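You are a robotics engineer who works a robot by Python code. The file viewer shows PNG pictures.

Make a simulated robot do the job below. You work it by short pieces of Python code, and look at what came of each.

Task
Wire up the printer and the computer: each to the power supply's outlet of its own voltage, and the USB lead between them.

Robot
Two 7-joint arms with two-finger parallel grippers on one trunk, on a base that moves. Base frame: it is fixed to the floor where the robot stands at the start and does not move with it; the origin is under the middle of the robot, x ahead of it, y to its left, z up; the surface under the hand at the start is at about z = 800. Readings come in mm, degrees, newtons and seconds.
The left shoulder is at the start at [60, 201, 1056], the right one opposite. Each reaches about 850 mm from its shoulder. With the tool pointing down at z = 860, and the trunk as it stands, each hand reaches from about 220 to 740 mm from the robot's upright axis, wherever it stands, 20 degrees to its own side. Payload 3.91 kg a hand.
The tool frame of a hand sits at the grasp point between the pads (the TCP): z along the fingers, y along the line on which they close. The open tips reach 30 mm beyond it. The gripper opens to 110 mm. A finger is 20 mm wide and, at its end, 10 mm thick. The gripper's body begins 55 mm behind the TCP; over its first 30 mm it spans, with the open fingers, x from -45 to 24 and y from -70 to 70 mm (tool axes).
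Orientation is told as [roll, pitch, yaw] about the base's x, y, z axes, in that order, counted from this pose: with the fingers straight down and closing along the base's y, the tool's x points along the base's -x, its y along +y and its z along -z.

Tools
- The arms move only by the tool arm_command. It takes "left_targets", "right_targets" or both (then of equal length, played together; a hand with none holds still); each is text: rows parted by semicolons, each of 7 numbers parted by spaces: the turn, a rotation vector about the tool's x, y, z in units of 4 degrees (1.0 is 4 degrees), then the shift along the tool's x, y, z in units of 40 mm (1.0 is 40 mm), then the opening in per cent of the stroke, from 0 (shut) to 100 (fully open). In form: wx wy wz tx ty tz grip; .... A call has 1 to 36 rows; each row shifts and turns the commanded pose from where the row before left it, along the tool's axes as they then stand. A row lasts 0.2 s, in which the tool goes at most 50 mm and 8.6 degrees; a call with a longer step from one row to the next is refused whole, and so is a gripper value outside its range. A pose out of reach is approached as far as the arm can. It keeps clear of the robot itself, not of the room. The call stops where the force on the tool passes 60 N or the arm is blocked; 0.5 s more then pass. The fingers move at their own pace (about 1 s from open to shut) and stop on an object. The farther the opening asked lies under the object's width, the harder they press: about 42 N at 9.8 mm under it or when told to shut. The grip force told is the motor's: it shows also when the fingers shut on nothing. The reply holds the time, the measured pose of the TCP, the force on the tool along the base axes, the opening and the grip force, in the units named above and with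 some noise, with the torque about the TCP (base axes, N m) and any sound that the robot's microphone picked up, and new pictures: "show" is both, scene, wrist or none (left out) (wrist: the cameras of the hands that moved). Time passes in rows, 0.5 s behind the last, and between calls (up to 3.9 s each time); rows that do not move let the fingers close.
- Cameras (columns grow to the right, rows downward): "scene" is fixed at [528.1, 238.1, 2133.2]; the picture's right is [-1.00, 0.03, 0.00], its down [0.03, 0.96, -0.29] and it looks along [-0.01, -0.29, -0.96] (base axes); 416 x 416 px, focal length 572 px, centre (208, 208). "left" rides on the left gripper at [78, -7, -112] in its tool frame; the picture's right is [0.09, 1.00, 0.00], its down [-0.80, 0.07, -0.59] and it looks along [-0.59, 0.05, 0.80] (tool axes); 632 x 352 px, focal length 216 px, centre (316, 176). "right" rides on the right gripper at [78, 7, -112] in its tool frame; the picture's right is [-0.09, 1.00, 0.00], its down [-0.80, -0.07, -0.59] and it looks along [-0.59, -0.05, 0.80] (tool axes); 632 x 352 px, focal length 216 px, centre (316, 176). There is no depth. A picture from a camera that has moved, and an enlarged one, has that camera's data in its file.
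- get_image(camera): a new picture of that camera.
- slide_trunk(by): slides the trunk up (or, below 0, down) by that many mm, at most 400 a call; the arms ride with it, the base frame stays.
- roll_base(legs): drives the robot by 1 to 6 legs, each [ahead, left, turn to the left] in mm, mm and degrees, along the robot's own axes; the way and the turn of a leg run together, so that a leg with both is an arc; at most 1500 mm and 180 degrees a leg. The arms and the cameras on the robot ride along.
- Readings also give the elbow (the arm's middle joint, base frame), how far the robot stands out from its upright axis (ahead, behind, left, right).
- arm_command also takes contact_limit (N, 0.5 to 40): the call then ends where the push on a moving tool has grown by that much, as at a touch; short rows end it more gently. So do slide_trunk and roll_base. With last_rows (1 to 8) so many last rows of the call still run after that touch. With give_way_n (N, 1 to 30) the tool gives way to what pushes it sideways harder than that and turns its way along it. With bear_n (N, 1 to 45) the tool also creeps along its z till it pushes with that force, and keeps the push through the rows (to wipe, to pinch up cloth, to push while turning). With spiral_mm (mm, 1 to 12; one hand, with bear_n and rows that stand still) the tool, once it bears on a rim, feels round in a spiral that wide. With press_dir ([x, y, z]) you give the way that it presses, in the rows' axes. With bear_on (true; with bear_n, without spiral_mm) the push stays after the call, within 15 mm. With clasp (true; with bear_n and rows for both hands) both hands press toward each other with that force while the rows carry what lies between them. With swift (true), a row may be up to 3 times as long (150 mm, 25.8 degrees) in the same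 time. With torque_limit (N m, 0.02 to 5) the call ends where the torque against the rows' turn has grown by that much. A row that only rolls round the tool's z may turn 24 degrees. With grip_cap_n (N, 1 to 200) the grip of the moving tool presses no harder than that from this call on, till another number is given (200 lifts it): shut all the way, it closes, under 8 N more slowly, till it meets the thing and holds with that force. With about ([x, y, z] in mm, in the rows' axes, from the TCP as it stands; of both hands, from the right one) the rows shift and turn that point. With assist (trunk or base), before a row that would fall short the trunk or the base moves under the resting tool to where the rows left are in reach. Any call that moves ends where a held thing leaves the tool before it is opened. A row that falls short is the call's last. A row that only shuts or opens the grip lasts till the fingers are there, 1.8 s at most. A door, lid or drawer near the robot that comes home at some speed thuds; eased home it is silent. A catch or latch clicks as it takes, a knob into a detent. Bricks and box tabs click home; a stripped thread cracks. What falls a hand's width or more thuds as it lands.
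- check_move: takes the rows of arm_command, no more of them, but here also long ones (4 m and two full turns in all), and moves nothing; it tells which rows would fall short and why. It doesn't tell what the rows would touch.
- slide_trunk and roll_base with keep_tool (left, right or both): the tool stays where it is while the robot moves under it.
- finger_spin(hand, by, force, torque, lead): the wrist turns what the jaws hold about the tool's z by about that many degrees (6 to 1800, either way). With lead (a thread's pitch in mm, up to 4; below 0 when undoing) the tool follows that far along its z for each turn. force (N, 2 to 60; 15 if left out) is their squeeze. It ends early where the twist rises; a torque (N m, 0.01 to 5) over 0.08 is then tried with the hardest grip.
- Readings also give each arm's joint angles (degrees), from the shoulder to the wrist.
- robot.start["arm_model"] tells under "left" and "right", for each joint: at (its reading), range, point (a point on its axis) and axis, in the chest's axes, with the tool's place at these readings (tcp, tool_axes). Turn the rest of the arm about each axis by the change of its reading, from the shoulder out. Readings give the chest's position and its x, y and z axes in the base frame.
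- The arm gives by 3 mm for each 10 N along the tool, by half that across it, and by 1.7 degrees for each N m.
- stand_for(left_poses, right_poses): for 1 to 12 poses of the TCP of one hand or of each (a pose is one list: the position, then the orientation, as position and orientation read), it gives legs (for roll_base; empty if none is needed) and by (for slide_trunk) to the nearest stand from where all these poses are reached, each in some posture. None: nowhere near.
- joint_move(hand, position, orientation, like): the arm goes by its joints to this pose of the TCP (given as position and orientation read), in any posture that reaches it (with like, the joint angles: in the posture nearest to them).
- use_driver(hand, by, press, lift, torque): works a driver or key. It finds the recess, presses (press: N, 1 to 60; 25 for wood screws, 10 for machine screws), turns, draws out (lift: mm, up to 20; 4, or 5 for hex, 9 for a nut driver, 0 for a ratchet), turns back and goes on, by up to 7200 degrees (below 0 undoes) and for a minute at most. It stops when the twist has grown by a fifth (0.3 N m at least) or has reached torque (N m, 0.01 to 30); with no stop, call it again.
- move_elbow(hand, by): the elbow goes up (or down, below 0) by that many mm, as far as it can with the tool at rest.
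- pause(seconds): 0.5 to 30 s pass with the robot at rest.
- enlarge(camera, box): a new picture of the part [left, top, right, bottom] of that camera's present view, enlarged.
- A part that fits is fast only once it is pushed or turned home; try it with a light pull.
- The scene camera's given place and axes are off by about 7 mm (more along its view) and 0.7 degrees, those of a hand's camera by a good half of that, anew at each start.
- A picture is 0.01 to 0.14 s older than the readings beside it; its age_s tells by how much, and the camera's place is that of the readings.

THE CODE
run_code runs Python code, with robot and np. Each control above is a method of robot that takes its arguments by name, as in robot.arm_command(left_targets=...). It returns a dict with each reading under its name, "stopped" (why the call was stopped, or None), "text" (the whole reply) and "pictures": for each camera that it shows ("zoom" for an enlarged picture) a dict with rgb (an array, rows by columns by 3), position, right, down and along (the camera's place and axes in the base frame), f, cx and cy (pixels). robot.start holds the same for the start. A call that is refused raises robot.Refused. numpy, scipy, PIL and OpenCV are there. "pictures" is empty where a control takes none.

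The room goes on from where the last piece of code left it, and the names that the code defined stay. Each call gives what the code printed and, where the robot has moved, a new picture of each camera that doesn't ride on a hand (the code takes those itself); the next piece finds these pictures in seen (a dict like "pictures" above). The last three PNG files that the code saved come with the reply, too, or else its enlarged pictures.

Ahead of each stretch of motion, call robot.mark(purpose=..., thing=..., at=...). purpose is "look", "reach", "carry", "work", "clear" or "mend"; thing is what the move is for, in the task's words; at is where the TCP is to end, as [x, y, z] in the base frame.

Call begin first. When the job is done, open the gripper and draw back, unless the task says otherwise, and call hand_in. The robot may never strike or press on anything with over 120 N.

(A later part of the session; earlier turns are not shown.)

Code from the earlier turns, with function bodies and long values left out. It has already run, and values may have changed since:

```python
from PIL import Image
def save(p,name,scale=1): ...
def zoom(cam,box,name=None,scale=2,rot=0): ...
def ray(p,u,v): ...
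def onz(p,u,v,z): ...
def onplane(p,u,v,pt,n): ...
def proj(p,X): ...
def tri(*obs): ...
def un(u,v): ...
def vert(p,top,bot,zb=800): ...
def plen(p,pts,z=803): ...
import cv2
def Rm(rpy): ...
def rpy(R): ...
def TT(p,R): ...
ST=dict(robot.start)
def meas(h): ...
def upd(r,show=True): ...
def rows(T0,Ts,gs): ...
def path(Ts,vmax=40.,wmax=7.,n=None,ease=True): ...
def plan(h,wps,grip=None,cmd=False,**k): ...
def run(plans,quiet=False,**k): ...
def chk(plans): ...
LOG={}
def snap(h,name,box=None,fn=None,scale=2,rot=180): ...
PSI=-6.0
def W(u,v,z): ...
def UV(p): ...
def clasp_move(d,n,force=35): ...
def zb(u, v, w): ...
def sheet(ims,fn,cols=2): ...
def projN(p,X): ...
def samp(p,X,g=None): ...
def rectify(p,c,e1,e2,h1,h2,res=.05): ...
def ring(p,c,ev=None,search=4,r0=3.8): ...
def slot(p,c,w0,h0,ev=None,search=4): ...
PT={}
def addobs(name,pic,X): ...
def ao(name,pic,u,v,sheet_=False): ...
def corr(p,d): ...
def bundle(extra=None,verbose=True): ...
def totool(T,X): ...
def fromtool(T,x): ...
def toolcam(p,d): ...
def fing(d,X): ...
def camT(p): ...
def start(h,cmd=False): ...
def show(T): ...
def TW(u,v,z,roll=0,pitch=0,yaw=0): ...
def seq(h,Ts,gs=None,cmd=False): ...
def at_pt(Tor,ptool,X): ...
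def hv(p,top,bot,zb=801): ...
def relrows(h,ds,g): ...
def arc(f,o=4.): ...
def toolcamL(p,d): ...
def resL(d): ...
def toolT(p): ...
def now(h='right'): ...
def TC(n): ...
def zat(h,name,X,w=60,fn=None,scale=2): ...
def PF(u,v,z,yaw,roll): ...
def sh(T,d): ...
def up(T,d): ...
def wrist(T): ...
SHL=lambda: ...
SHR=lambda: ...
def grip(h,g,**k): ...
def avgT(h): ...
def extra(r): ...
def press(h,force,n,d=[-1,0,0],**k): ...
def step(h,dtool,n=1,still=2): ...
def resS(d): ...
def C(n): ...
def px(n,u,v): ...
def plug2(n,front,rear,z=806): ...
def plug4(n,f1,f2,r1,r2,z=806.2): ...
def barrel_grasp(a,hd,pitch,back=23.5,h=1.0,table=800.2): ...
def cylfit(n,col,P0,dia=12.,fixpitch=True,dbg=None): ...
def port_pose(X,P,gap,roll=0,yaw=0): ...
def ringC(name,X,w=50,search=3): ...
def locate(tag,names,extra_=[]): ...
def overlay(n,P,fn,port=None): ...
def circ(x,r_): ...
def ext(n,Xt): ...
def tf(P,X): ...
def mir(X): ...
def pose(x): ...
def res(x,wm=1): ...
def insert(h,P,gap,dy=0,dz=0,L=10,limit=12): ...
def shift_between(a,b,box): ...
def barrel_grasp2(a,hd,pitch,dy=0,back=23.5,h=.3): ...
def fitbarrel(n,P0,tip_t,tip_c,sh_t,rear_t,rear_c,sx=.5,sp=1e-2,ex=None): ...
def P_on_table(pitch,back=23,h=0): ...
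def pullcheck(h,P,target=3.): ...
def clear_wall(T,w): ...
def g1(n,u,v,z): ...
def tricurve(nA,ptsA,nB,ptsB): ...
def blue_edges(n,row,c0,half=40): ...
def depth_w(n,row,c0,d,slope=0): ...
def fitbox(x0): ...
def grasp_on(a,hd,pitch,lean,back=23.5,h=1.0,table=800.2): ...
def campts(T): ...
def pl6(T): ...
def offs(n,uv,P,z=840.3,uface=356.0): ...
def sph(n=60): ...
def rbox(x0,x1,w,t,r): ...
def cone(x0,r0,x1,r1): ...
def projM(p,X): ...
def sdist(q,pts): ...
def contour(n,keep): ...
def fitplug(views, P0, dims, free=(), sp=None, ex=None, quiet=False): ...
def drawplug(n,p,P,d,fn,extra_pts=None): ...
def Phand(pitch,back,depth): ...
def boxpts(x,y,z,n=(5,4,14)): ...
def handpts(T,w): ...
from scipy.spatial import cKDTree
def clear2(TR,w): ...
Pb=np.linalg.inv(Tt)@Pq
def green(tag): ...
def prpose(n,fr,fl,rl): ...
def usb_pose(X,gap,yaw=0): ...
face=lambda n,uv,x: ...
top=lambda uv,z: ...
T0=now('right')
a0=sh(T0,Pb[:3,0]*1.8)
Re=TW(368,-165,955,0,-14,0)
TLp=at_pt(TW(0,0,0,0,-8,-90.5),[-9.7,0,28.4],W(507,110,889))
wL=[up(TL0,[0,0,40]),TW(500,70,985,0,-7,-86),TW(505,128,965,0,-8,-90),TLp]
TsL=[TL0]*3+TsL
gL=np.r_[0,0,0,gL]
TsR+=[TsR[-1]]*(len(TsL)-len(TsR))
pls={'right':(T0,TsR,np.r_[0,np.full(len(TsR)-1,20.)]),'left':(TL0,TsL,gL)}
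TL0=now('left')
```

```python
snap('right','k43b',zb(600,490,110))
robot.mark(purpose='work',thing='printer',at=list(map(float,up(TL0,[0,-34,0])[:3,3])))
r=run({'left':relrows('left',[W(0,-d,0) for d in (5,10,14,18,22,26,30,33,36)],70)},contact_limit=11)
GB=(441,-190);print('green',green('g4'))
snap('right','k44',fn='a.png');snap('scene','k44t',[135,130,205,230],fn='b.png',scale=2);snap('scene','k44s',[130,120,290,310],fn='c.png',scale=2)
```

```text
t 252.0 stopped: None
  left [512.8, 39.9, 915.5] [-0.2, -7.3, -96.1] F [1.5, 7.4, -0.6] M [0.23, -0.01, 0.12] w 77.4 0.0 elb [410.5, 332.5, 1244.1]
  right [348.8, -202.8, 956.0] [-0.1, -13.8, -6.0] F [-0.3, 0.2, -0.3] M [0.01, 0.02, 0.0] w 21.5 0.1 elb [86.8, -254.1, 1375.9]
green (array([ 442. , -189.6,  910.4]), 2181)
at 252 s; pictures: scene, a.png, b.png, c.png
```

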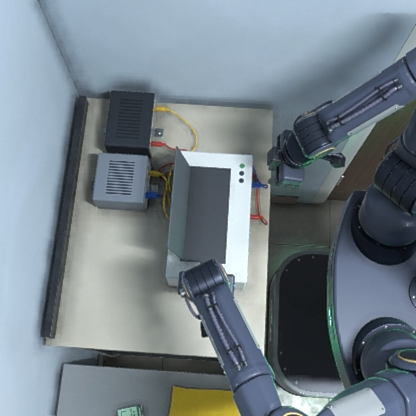

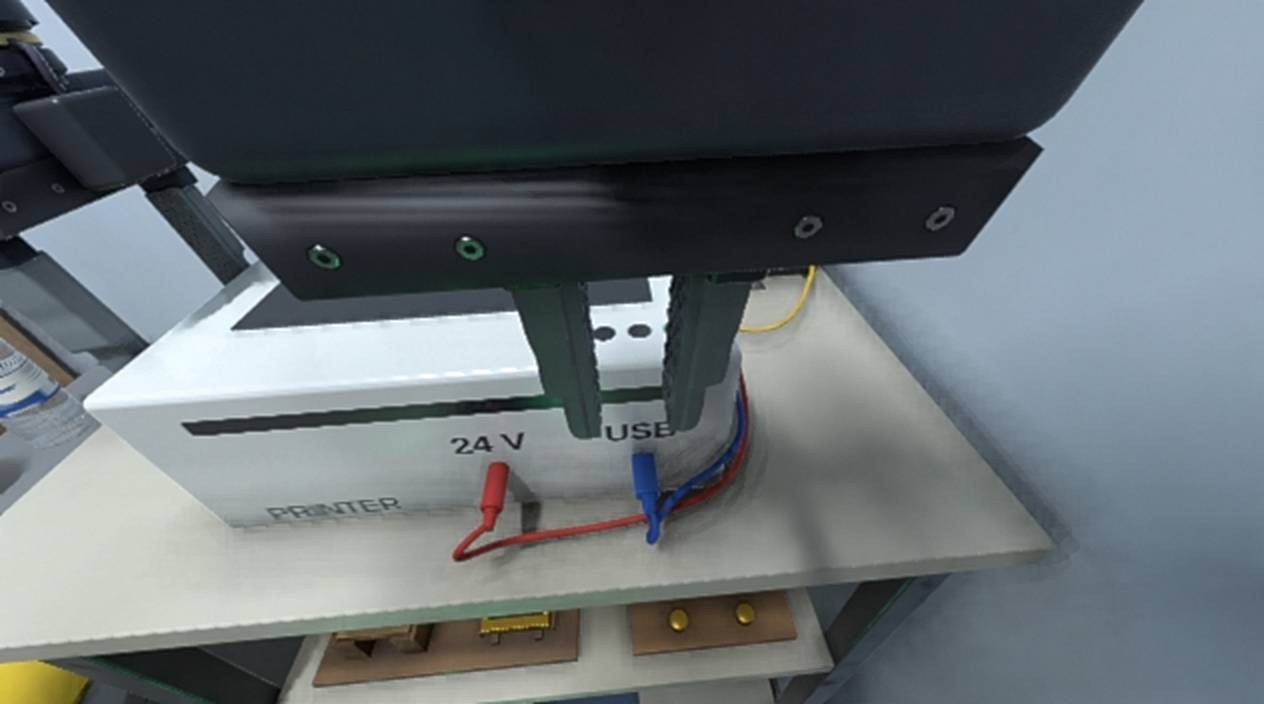

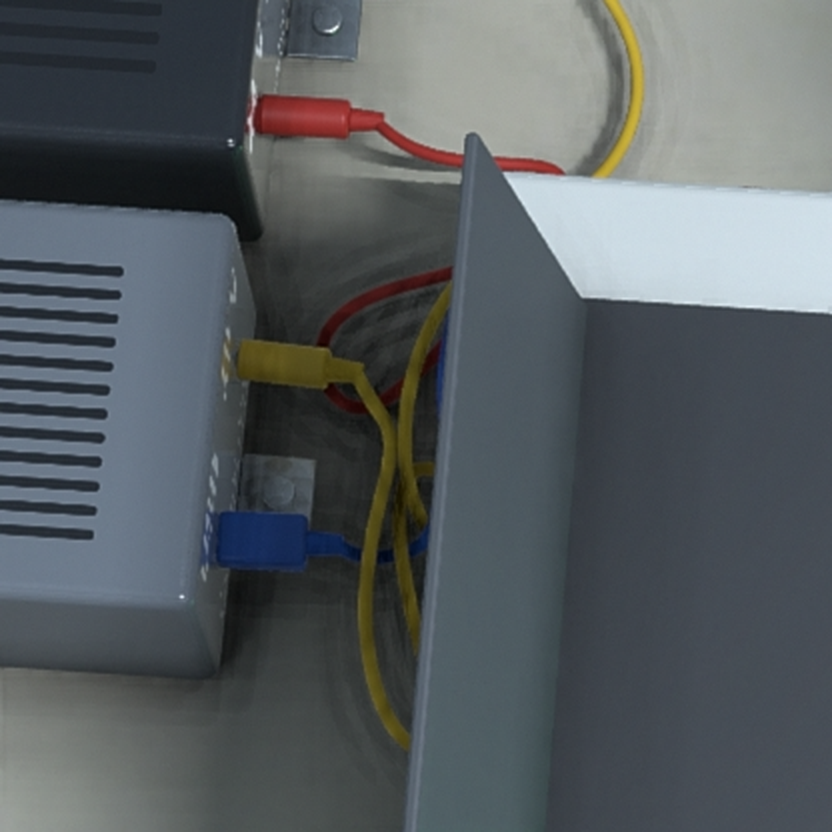

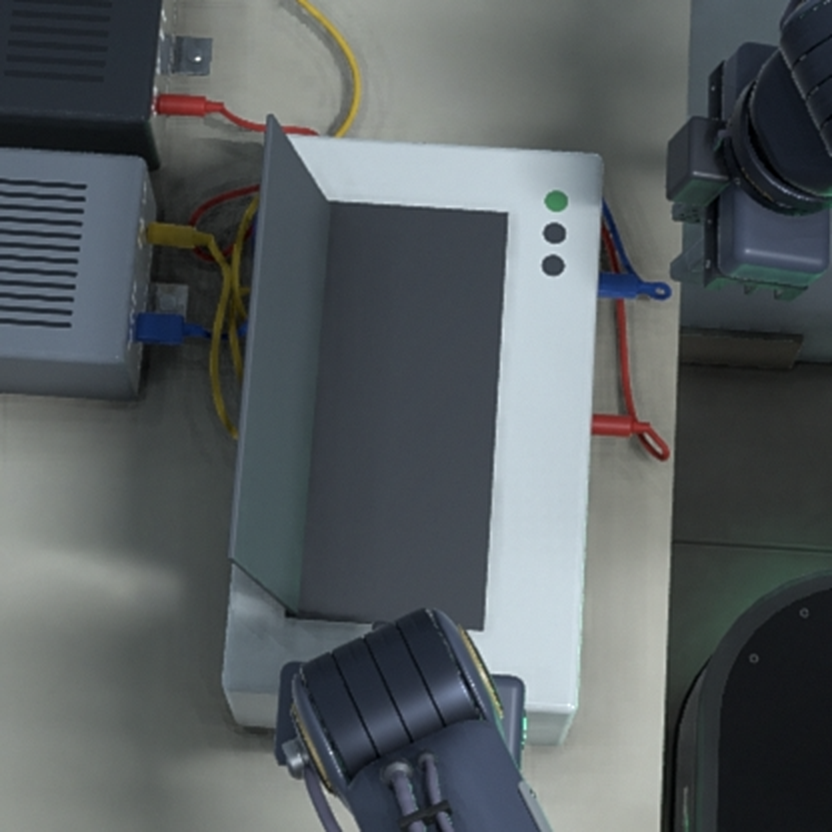

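```python
TL0=now('left');Te=TW(470,175,1000,0,-8,-70)
robot.mark(purpose='clear',thing='printer',at=list(map(float,Te[:3,3])))
r=run({'left':plan('left',[up(TL0,[0,22,12]),Te],grip=70,vmax=22)})
print('green',green('g5'))
s0=robot.start['pictures']['scene']['rgb'];s1=snap('scene','fin')['rgb']
Image.fromarray(np.concatenate([s0,s1],1)).resize((1664,832),Image.LANCZOS).save('a.png')
ims=[]
for nm,X in dict(ps19=W(652,-358,840),ps24=W(652,-261,840),pc19=W(652,-184,840),pcusb=W(652,-128,840),prusb=W(405,-170,840),pr24=W(405,-90,840)).items():
    zat('scene','f_'+nm,X,w=28);ims.append(LOG['f_'+nm]['rgb'])
g=np.concatenate([np.concatenate(ims[:3],1),np.concatenate(ims[3:],1)],0).astype(float)
Image.fromarray(np.clip((g/255)**.7*280,0,255).astype(np.uint8)).save('b.png')
snap('right','finr',zb(570,490,150),fn='c.png')
```

```text
t 254.7 stopped: None
  left [484.6, 121.3, 1001.4] [0.1, -8.5, -76.6] F [0.0, -0.5, 0.7] M [-0.01, 0.02, -0.03] w 77.4 0.1 elb [315.4, 393.4, 1312.6]
  right [348.7, -203.2, 955.9] [-0.1, -13.8, -6.0] F [-0.5, 0.5, -0.1] M [0.01, -0.01, -0.01] w 21.5 0.0 elb [85.0, -253.5, 1380.9]
green (array([ 442. , -190.3,  910.4]), 2178)
at 255 s; pictures: scene, a.png, b.png, c.png
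```

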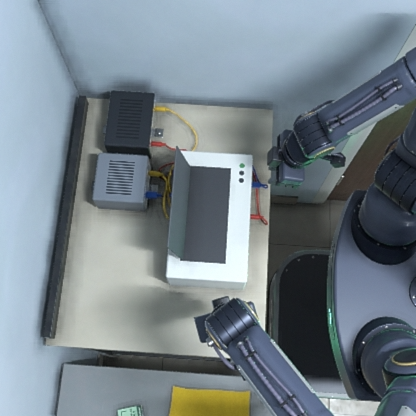

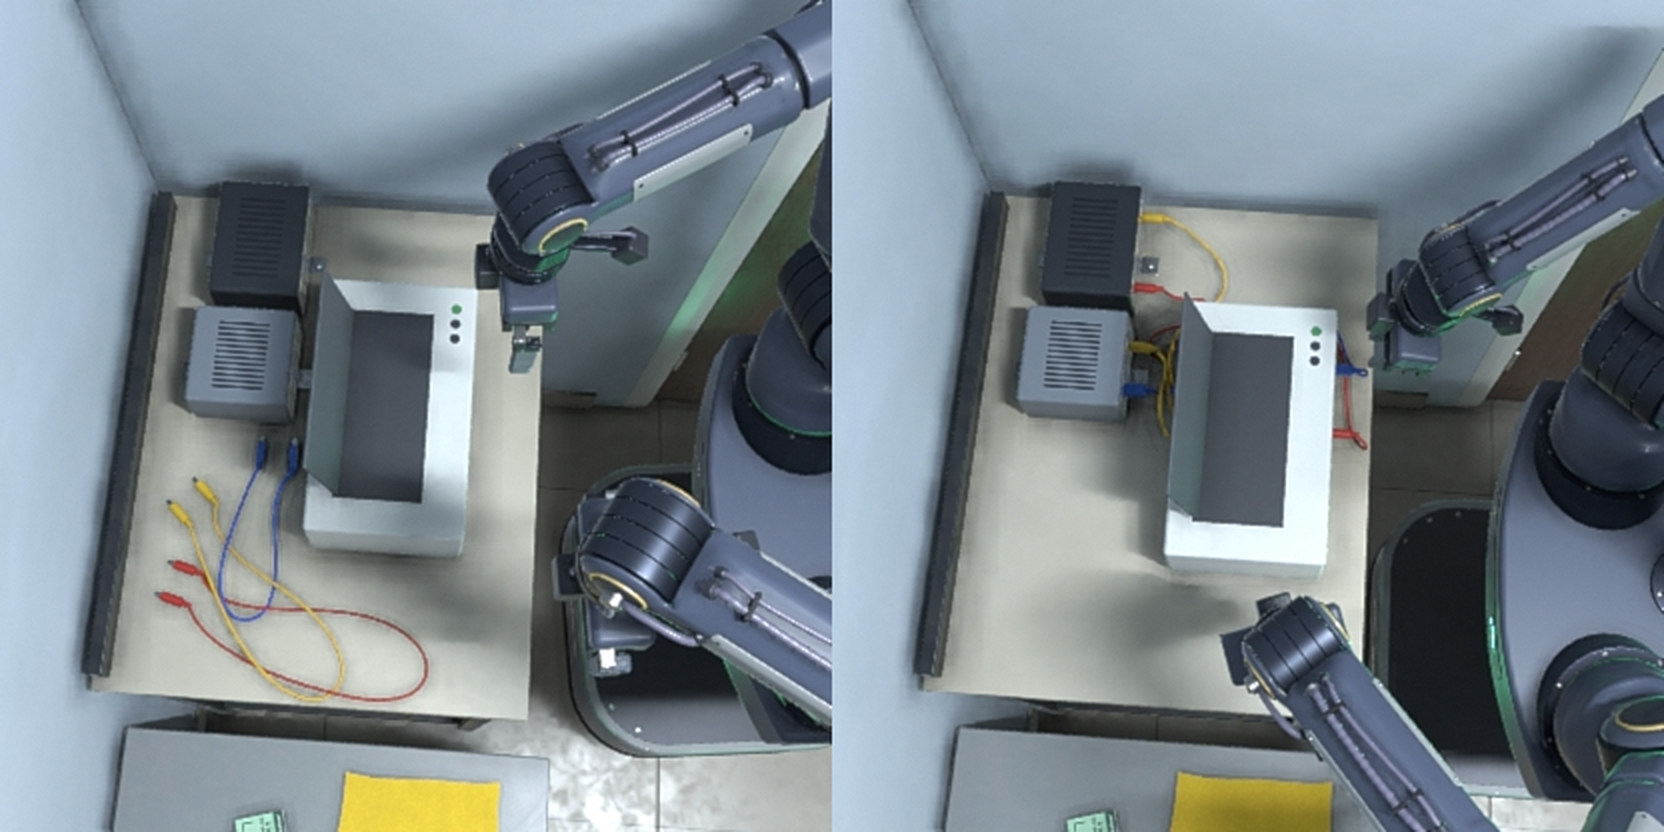

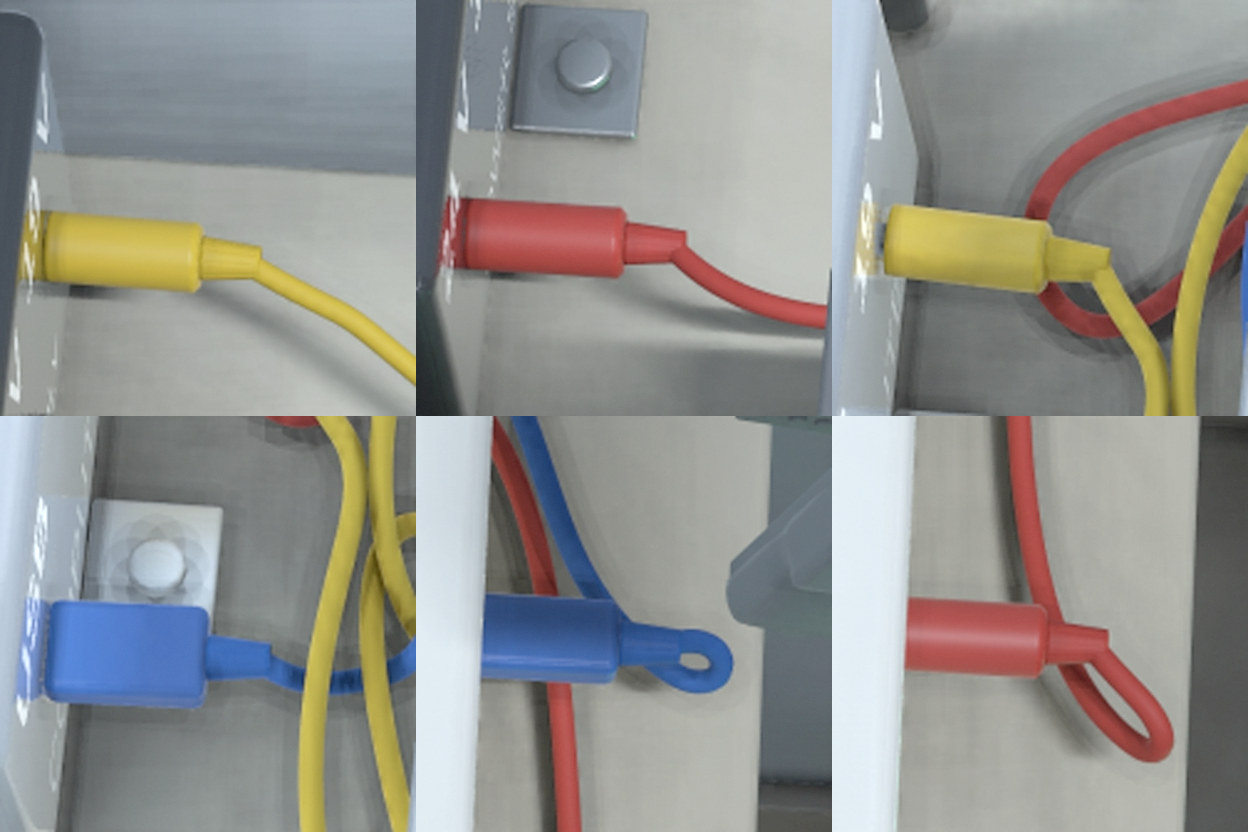

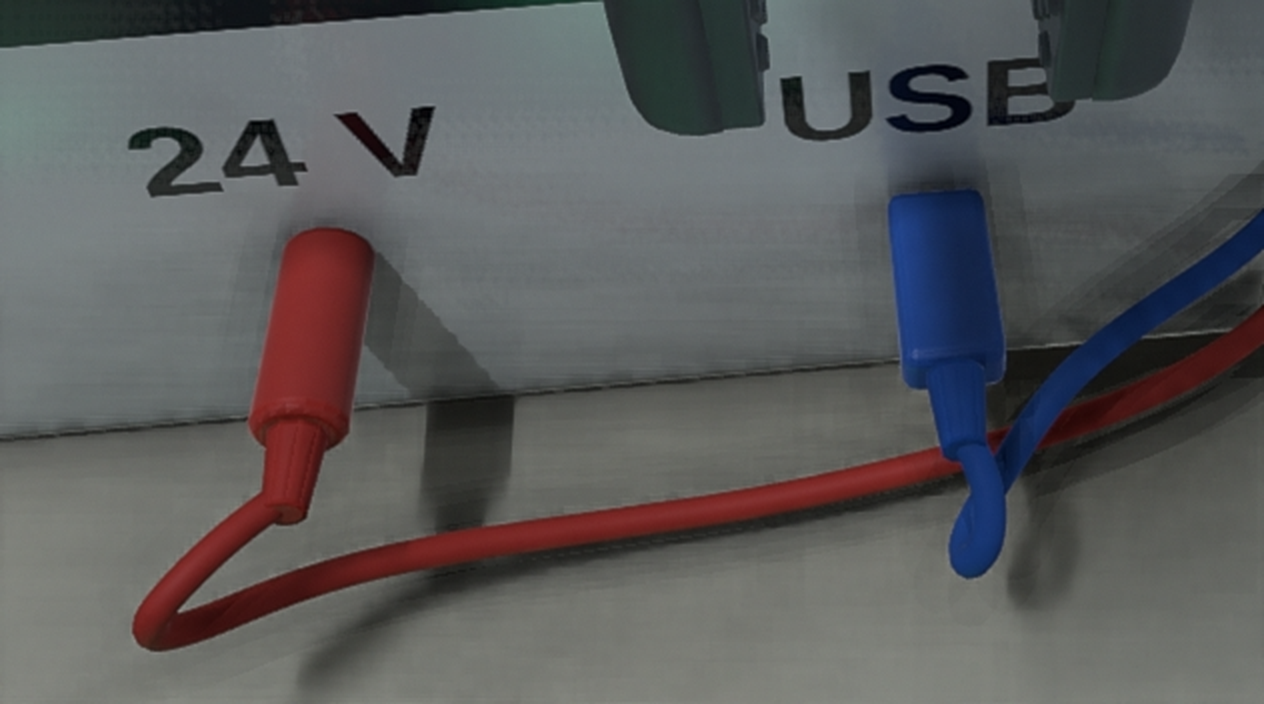

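```python
def crop_on(n,X,half=22,res=.1,z=846):
    p=C(n);us=np.arange(half,-half,-res);vs=np.arange(-12,12,res);q=UV(X)
    U,V=np.meshgrid(us+q[0],vs+q[1]);P=np.stack([U*np.cos(np.radians(PSI))-V*np.sin(np.radians(PSI)),U*np.sin(np.radians(PSI))+V*np.cos(np.radians(PSI)),np.full_like(U,840.)],-1)
    xy=projM(p,P.reshape(-1,3)).reshape(*U.shape,2).astype(np.float32)-.5
    return cv2.remap(LOG[n]['rgb'],xy[...,0],xy[...,1],cv2.INTER_CUBIC)
Xy=W(650,-184,840);good=[]
for n,p in LOG.items():
    if p['hand']=='scene':
        x,y=proj(C(n),Xy)
        if 20<x<396 and 10<y<406 and p['f']>1200: good.append((n,round(p['f'])))
print(good)
zat('scene','f_y',W(660,-184,840),w=14,fn='a.png')
names=[n for n,_ in good if n in('S52','S53','k9s','k16s','k17s','k34t','k35t','k44t','f_pc19')]
ims=[]
for n in names:
    im=crop_on(n,Xy).astype(float);im=np.clip(im*200/np.percentile(im,97),0,255).astype(np.uint8).copy();cv2.putText(im,n,(300,20),0,.6,(255,0,0),2);ims.append(im)
while len(ims)%3: ims.append(ims[-1]*0)
Image.fromarray(np.concatenate([np.concatenate(ims[i:i+3],1) for i in range(0,len(ims),3)],0)).save('b.png')
```

```text
[('S21', 2377), ('s1', 2377), ('s2', 2377), ('s4', 1981), ('s8', 3396), ('S44', 1585), ('S52', 1585), ('S53', 1585), ('k9s', 3396), ('k15s', 1981), ('k16s', 1251), ('k17s', 1486), ('k18s', 1486), ('k19s', 1321), ('k30s', 1585), ('k31s', 1486), ('k32s', 1486), ('k33s', 1486), ('k34t', 2972), ('k35s', 1321), ('k35t', 2642), ('k43s', 1321), ('k44t', 2377), ('k44s', 1251), ('f_pc19', 8490)]
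at 255 s; pictures: a.png, b.png
```

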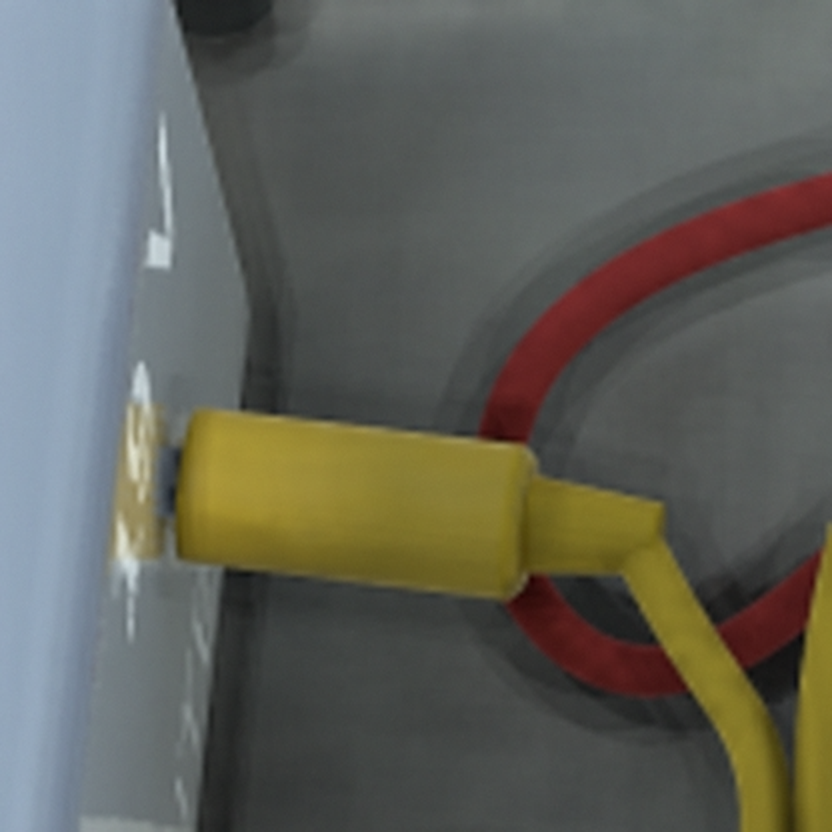

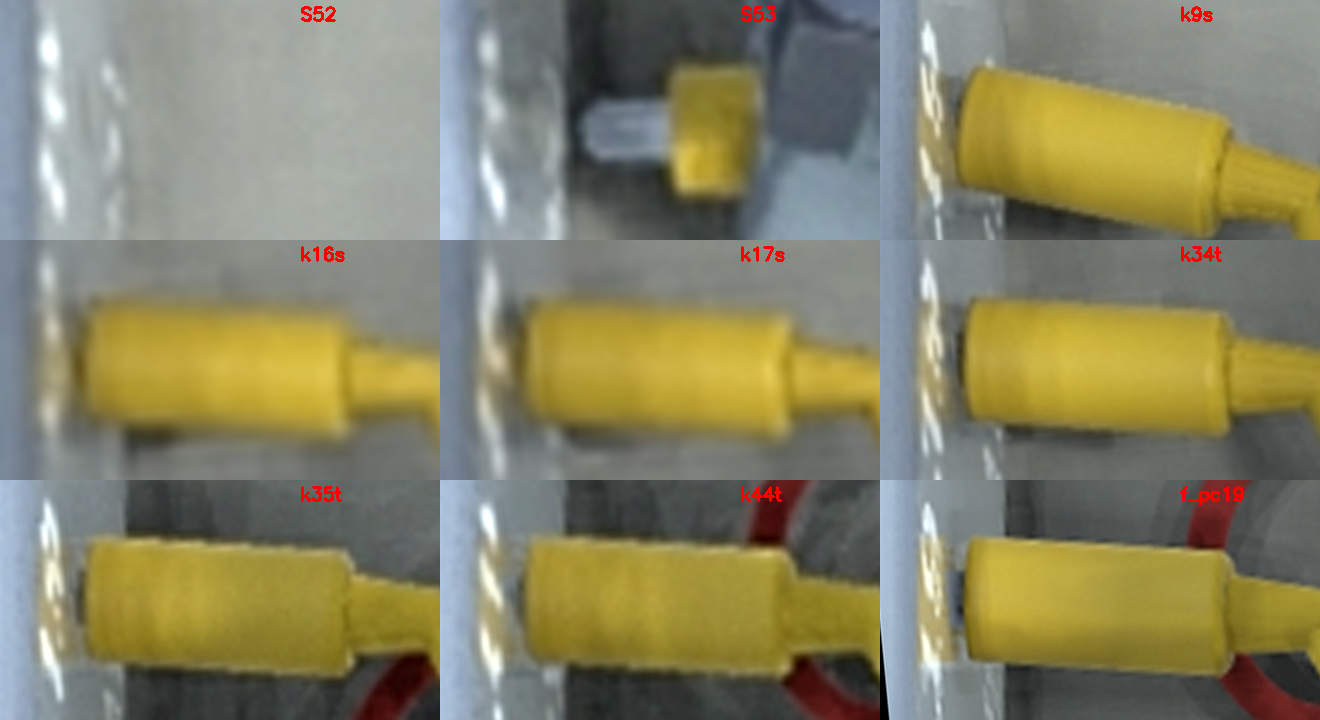

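```python
ims=[]
for nm,X in dict(ps19=W(662,-358,840),ps24=W(662,-261,840),pc19=W(663,-184,840),pcusb=W(663,-128,840)).items():
    acc=[]
    for k in range(4):
        zat('scene','f2_'+nm,X,w=12);acc.append(LOG['f2_'+nm]['rgb'].astype(float))
    im=np.mean(acc,0);im=np.clip((im/np.percentile(im,98))**.8*240,0,255).astype(np.uint8);ims.append(cv2.resize(im,None,fx=1.4,fy=1.4))
    print(nm,LOG['f2_'+nm]['f'],np.linalg.norm(X-C('f2_'+nm)['position'])/LOG['f2_'+nm]['f']/1.4)
Image.fromarray(np.concatenate([np.concatenate(ims[:2],1),np.concatenate(ims[2:],1)],0)).save('a.png')
ims=[cv2.resize(LOG[n]['rgb'],None,fx=1,fy=1)[::-1,::-1] for n in('R53y','R54y','R55y','k11lz')]
Image.fromarray(np.concatenate([np.concatenate(ims[:2],1),np.concatenate(ims[2:],1)],0)).save('b.png')
```

```text
ps19 9143.6 0.1140613492521862
ps24 9143.6 0.11089111433790592
pc19 9143.6 0.10869457365892116
pcusb 9143.6 0.1072739867193762
at 255 s; pictures: a.png, b.png
```

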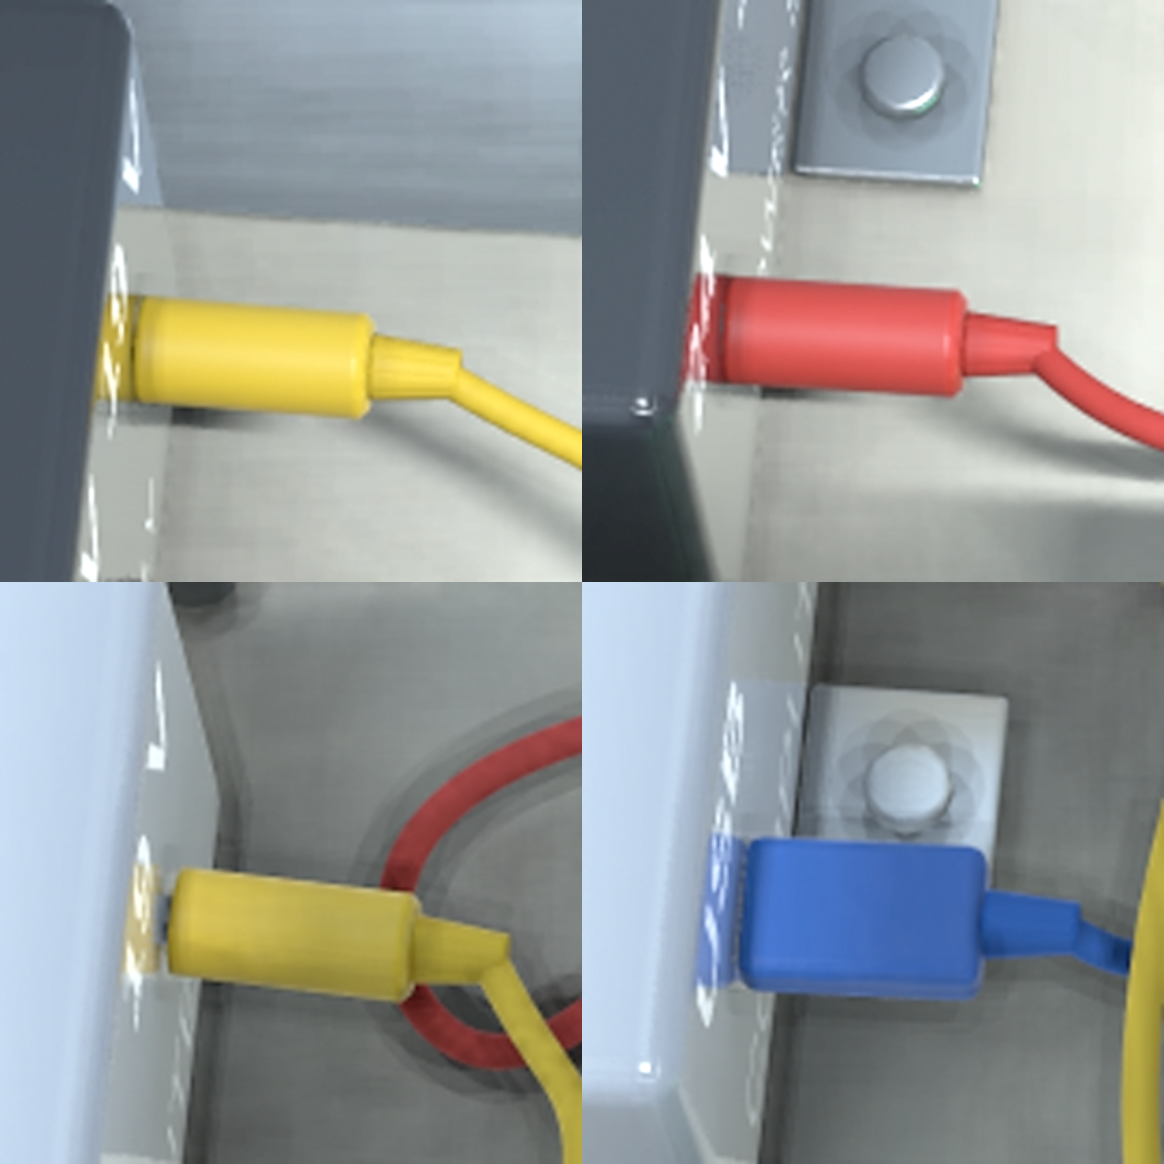

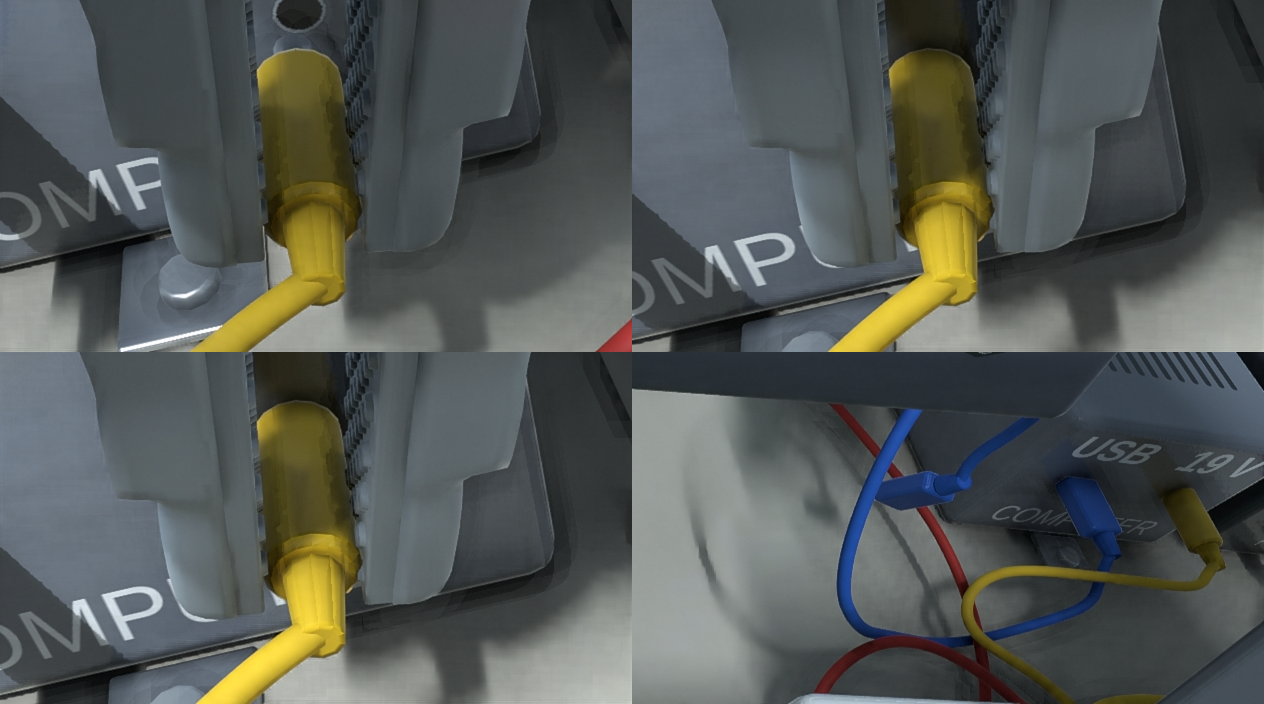

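```python
snap('scene','k45s',[100,80,240,220],fn='c.png',scale=2)
print('tray corner',UV(onz(C('k44t'),*px('k44t',470,133),1015)))
X,e=tri((C('k32'),*un(150,457)),(C('k44t'),*px('k44t',231,143)));print('psu top corner',UV(X),e)
def obst(q):
    def bd(lo,hi): return np.linalg.norm(np.maximum(np.maximum(np.array(lo)-q,q-np.array(hi)),0),axis=1).min()
    tz=np.linspace(911,1016,22);tp=np.array([[560+(z-911)*.25+du,v,z] for z in tz for v in np.arange(-186,40,5.) for du in(0,4)])
    return dict(pr=bd([418,-220,800],[596,78,913]),pc=bd([664.6,-216,800],[790,-98,876]),ps=bd([663.5,-388,800],[775,-238,878]),tray=cKDTree(tp).query(q)[0].min())
def allpts(T,w):
    th=np.linspace(0,2*np.pi,24);cy=np.array([[47*np.cos(a),47*np.sin(a),z] for a in th for z in np.arange(-260,-110,12.)]);br=boxpts((30,85),(-8,22),(-185,-140),(5,3,4))
    return np.array([UV(x) for x in np.concatenate(handpts(T,w)+[tf(T,cy),tf(T,br)])])
Py=Phand(5,26.5,5.5);Tg=PF(664.0,-184,840.2,0,22)@np.linalg.inv(Py);print(show(Tg),{k:round(v,1) for k,v in obst(allpts(Tg,22)).items()})
Th=sh(Tg,[2,0,-26])
wR=[TW(420,-255,985,4,-10,0),TW(570,-285,975,14,-7,0),sh(Tg,[6,-4,-70]),Th]
pl=plan('right',wR,grip=22,vmax=30)
for T in pl[1]: print(show(T),{k:round(v) for k,v in obst(allpts(T,24)).items()})
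c=chk({'right':pl});print(UV(PT['pc19']))
```

```text
tray corner [ 587.78 -184.82 1015.  ]
psu top corner [ 667.34 -237.34  872.51] [0.5550964792094077, 0.5550964792095248]
uvz [ 644.69 -192.85  862.12] rpy [22.08 -4.64 -1.88] {'pr': np.float64(16.6), 'pc': np.float64(7.4), 'ps': np.float64(12.0), 'tray': np.float64(14.5)}
uvz [ 369.55 -173.81  958.37] rpy [  0.08 -13.42   0.12] {'pr': 38, 'pc': 285, 'ps': 286, 'tray': 176}
uvz [ 375.74 -191.47  965.2 ] rpy [  0.6  -12.75   0.09] {'pr': 37, 'pc': 280, 'ps': 280, 'tray': 171}
uvz [ 387.84 -216.86  974.75] rpy [  1.53 -11.75   0.05] {'pr': 39, 'pc': 272, 'ps': 270, 'tray': 162}
uvz [ 404.12 -240.45  982.44] rpy [  2.75 -10.74   0.01] {'pr': 43, 'pc': 259, 'ps': 256, 'tray': 152}
uvz [ 426.83 -259.03  984.95] rpy [ 4.52 -9.76  0.01] {'pr': 47, 'pc': 240, 'ps': 236, 'tray': 137}
uvz [ 454.4  -270.03  984.17] rpy [ 6.31 -9.09  0.07] {'pr': 51, 'pc': 216, 'ps': 209, 'tray': 117}
uvz [ 483.14 -277.48  982.81] rpy [ 8.04 -8.58  0.15] {'pr': 54, 'pc': 191, 'ps': 182, 'tray': 99}
uvz [ 512.36 -282.59  980.94] rpy [ 9.82 -8.1   0.2 ] {'pr': 56, 'pc': 167, 'ps': 155, 'tray': 81}
uvz [ 541.84 -285.42  978.45] rpy [11.76 -7.6   0.17] {'pr': 56, 'pc': 143, 'ps': 128, 'tray': 67}
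uvz [ 571.29 -284.83  974.78] rpy [14.12 -6.96 -0.02] {'pr': 53, 'pc': 119, 'ps': 102, 'tray': 62}
uvz [ 595.68 -271.63  965.27] rpy [17.15 -6.1  -0.63] {'pr': 38, 'pc': 94, 'ps': 78, 'tray': 50}
uvz [ 613.49 -252.16  951.67] rpy [19.82 -5.32 -1.29] {'pr': 21, 'pc': 68, 'ps': 55, 'tray': 31}
uvz [ 627.32 -231.86  934.99] rpy [21.72 -4.75 -1.78] {'pr': 24, 'pc': 42, 'ps': 33, 'tray': 15}
uvz [ 636.48 -214.77  912.7 ] rpy [22.08 -4.64 -1.88] {'pr': 29, 'pc': 17, 'ps': 20, 'tray': 15}
uvz [ 639.71 -206.26  895.  ] rpy [22.08 -4.64 -1.88] {'pr': 30, 'pc': 13, 'ps': 13, 'tray': 15}
uvz [ 640.43 -202.49  885.97] rpy [22.08 -4.64 -1.88] {'pr': 22, 'pc': 12, 'ps': 13, 'tray': 16}
every row is in reach
[ 664.6  -183.87  839.7 ]
at 255 s; pictures: scene, c.png
```

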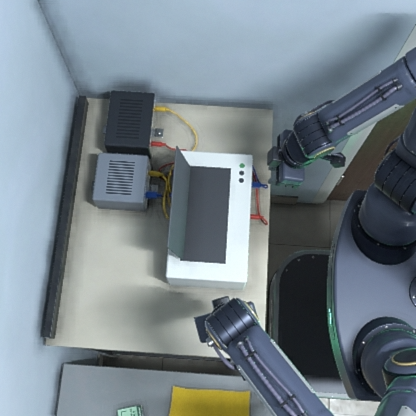

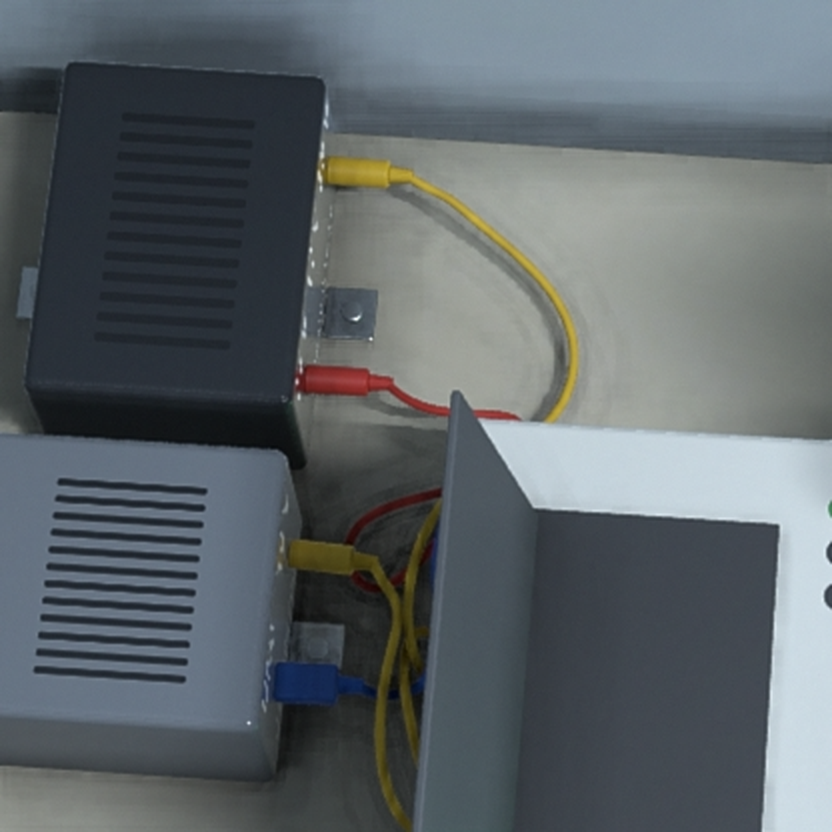

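```python
robot.mark(purpose='mend',thing='19 V lead, computer end',at=list(map(float,Tg[:3,3])))
r=run({'right':pl})
print(show(now('right')),show(Th),UV(ST['right_elbow']))
snap('right','k46',fn='a.png');snap('right','k46z',zb(635,440,110),fn='b.png')
```

```text
t 258.4 stopped: None
  left [484.7, 121.3, 1001.6] [0.1, -8.5, -76.6] F [0.2, 0.3, -0.7] M [0.06, -0.05, 0.0] w 77.4 0.1 elb [314.7, 393.0, 1315.9]
  right [616.3, -268.5, 886.6] [22.0, -4.6, -7.7] F [0.3, 1.2, -1.3] M [0.05, 0.0, -0.04] w 23.8 0.1 elb [354.7, -226.8, 1248.9]
uvz [ 640.16 -201.89  886.  ] rpy [21.97 -4.59 -1.72] uvz [ 640.43 -202.49  885.97] rpy [22.08 -4.64 -1.88] [ 376.46 -188.48 1248.9 ]
at 258 s; pictures: scene, a.png, b.png
```

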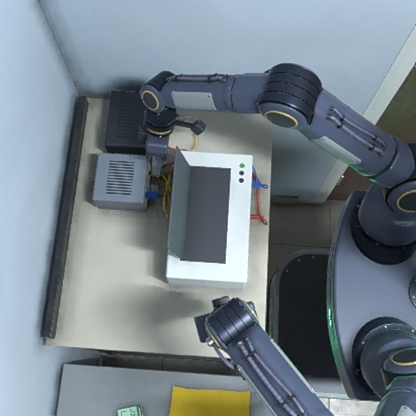

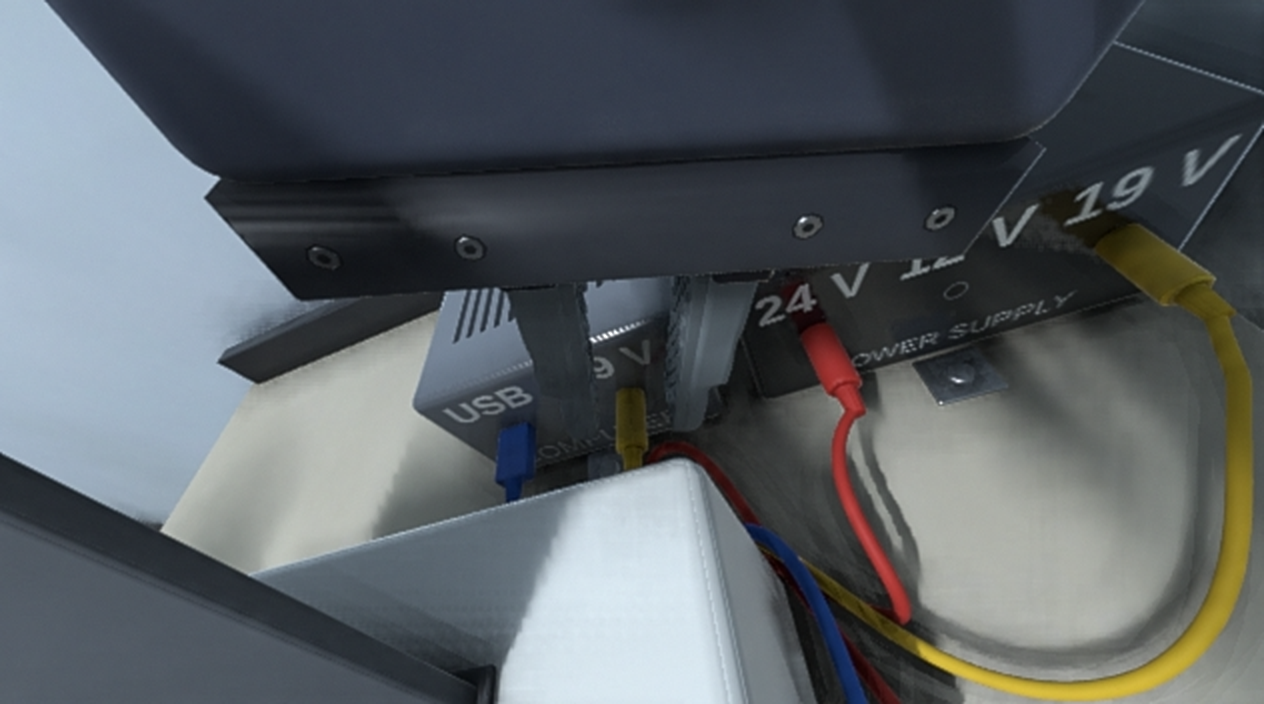

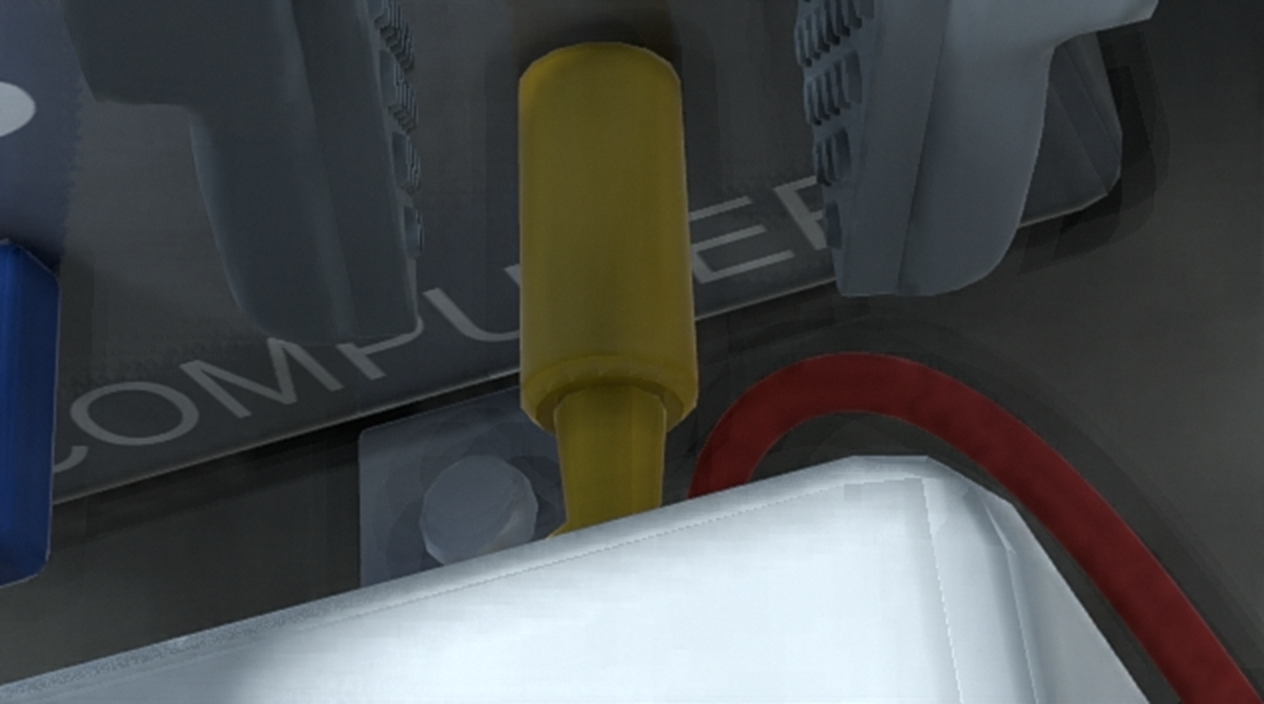

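```python
T=toolT(LOG['k46z']);a=onz(C('k46z'),*un(600,88),840);b=onz(C('k46z'),*un(609,397),840)
print(UV(a),UV(b),totool(T,a),totool(T,b))
dy=float((totool(T,a)[1]+totool(T,b)[1])/2);dx=float(totool(T,a)[0]-Py[0,3]);dzz=float(totool(T,a)[2]-Py[2,3]);print(dx,dy,dzz)
dyc=float(totool(T,a)[1]*.7+totool(T,b)[1]*.3);d=np.array([np.clip(dx,-2.5,1),dyc,np.clip(dzz,23,27)])
r=run({'right':(T,[sh(T,d*s) for s in(.2,.5,.8,1)],[20,18,17,16])},contact_limit=4)
snap('right','k47z',zb(635,400,110),fn='a.png')
if not r['stopped']:
    grip('right',0);snap('right','k48z',zb(635,400,110),fn='b.png')
```

```text
[ 663.98 -184.15  840.  ] [ 638.86 -182.54  840.  ] [-19.52  -0.74  51.15] [ 5.55  0.8  49.61]
-2.3459437641596494 0.029952708803449468 25.923655319054628
t 260.1 stopped: None
  left [484.7, 121.3, 1001.5] [0.1, -8.5, -76.6] F [1.0, 0.1, -0.5] M [0.01, 0.02, 0.0] w 77.4 0.0 elb [314.7, 393.0, 1315.9]
  right [621.0, -259.5, 861.5] [22.1, -4.8, -8.1] F [-0.7, 0.2, 0.0] M [0.03, 0.03, -0.03] w 21.7 0.0 elb [364.3, -227.2, 1239.8]
right w 10.5 gf 41.8 F [0.4, -0.6, 0.6] None
at 261 s; pictures: scene, a.png, b.png
```

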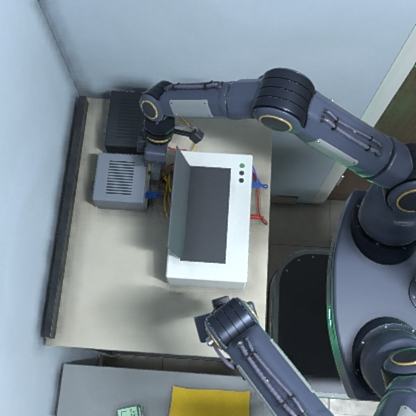

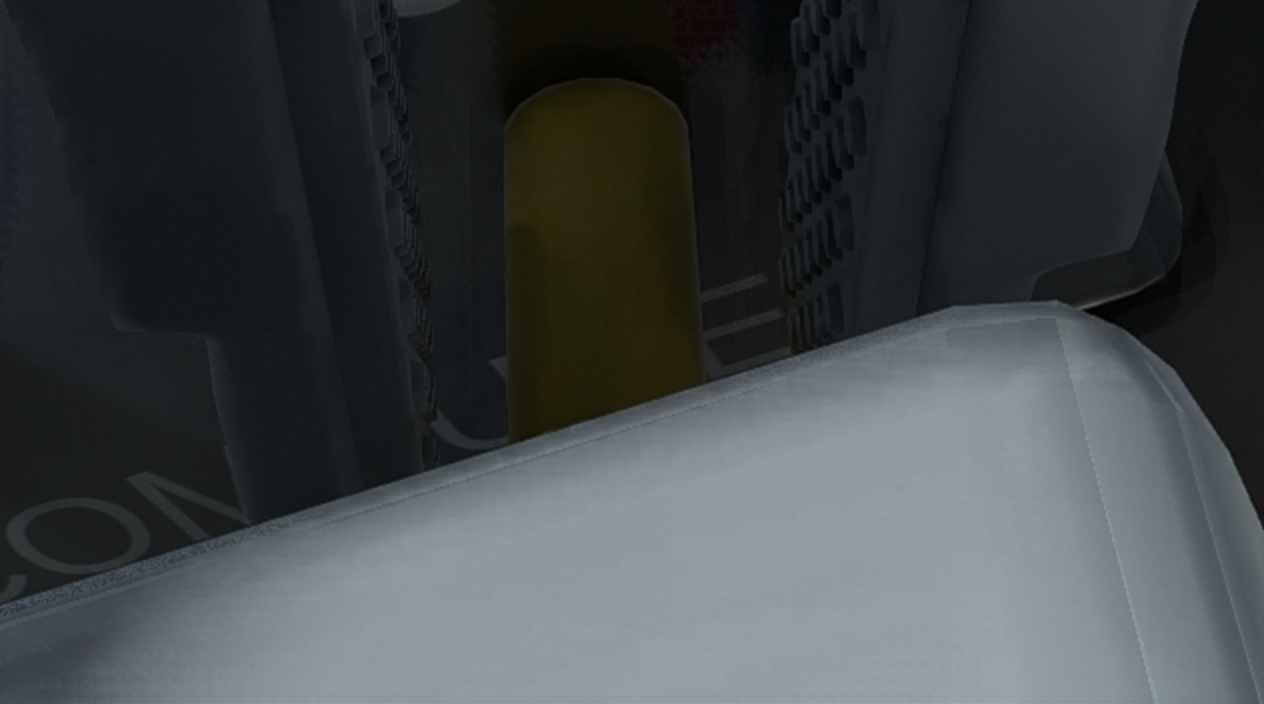

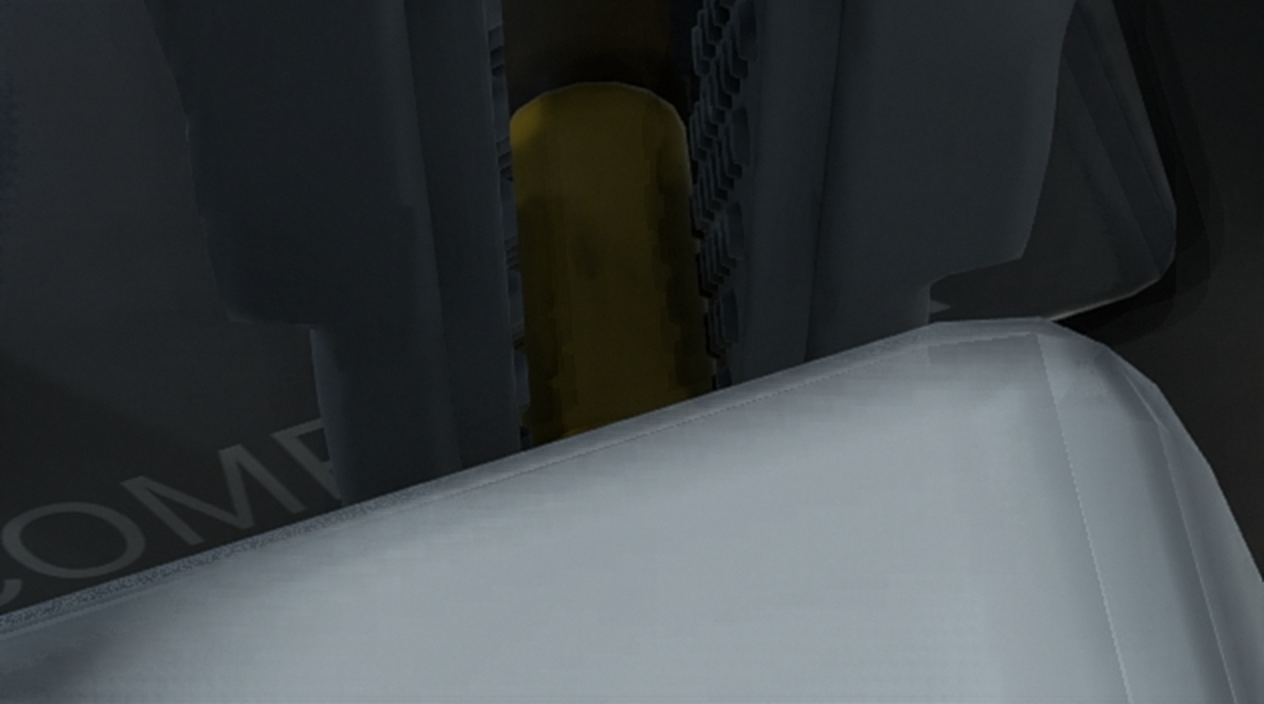

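```python
T=now('right');axy=T[:3,:3].T@W(1,0,0)
robot.mark(purpose='work',thing='19 V lead, computer end',at=list(map(float,T[:3,3]+W(1,0,0))))
f=step('right',axy*6,3,2)
snap('right','k49z',zb(635,400,110),fn='b.png')
```

```text
moved [ 3.06 -0.38  1.2 ] F [-11.62  -0.42   2.  ] mean [-10.42  -0.78   1.57] ['stops so far: 1, the hardest at 66 N']
at 262 s; pictures: scene, b.png
```

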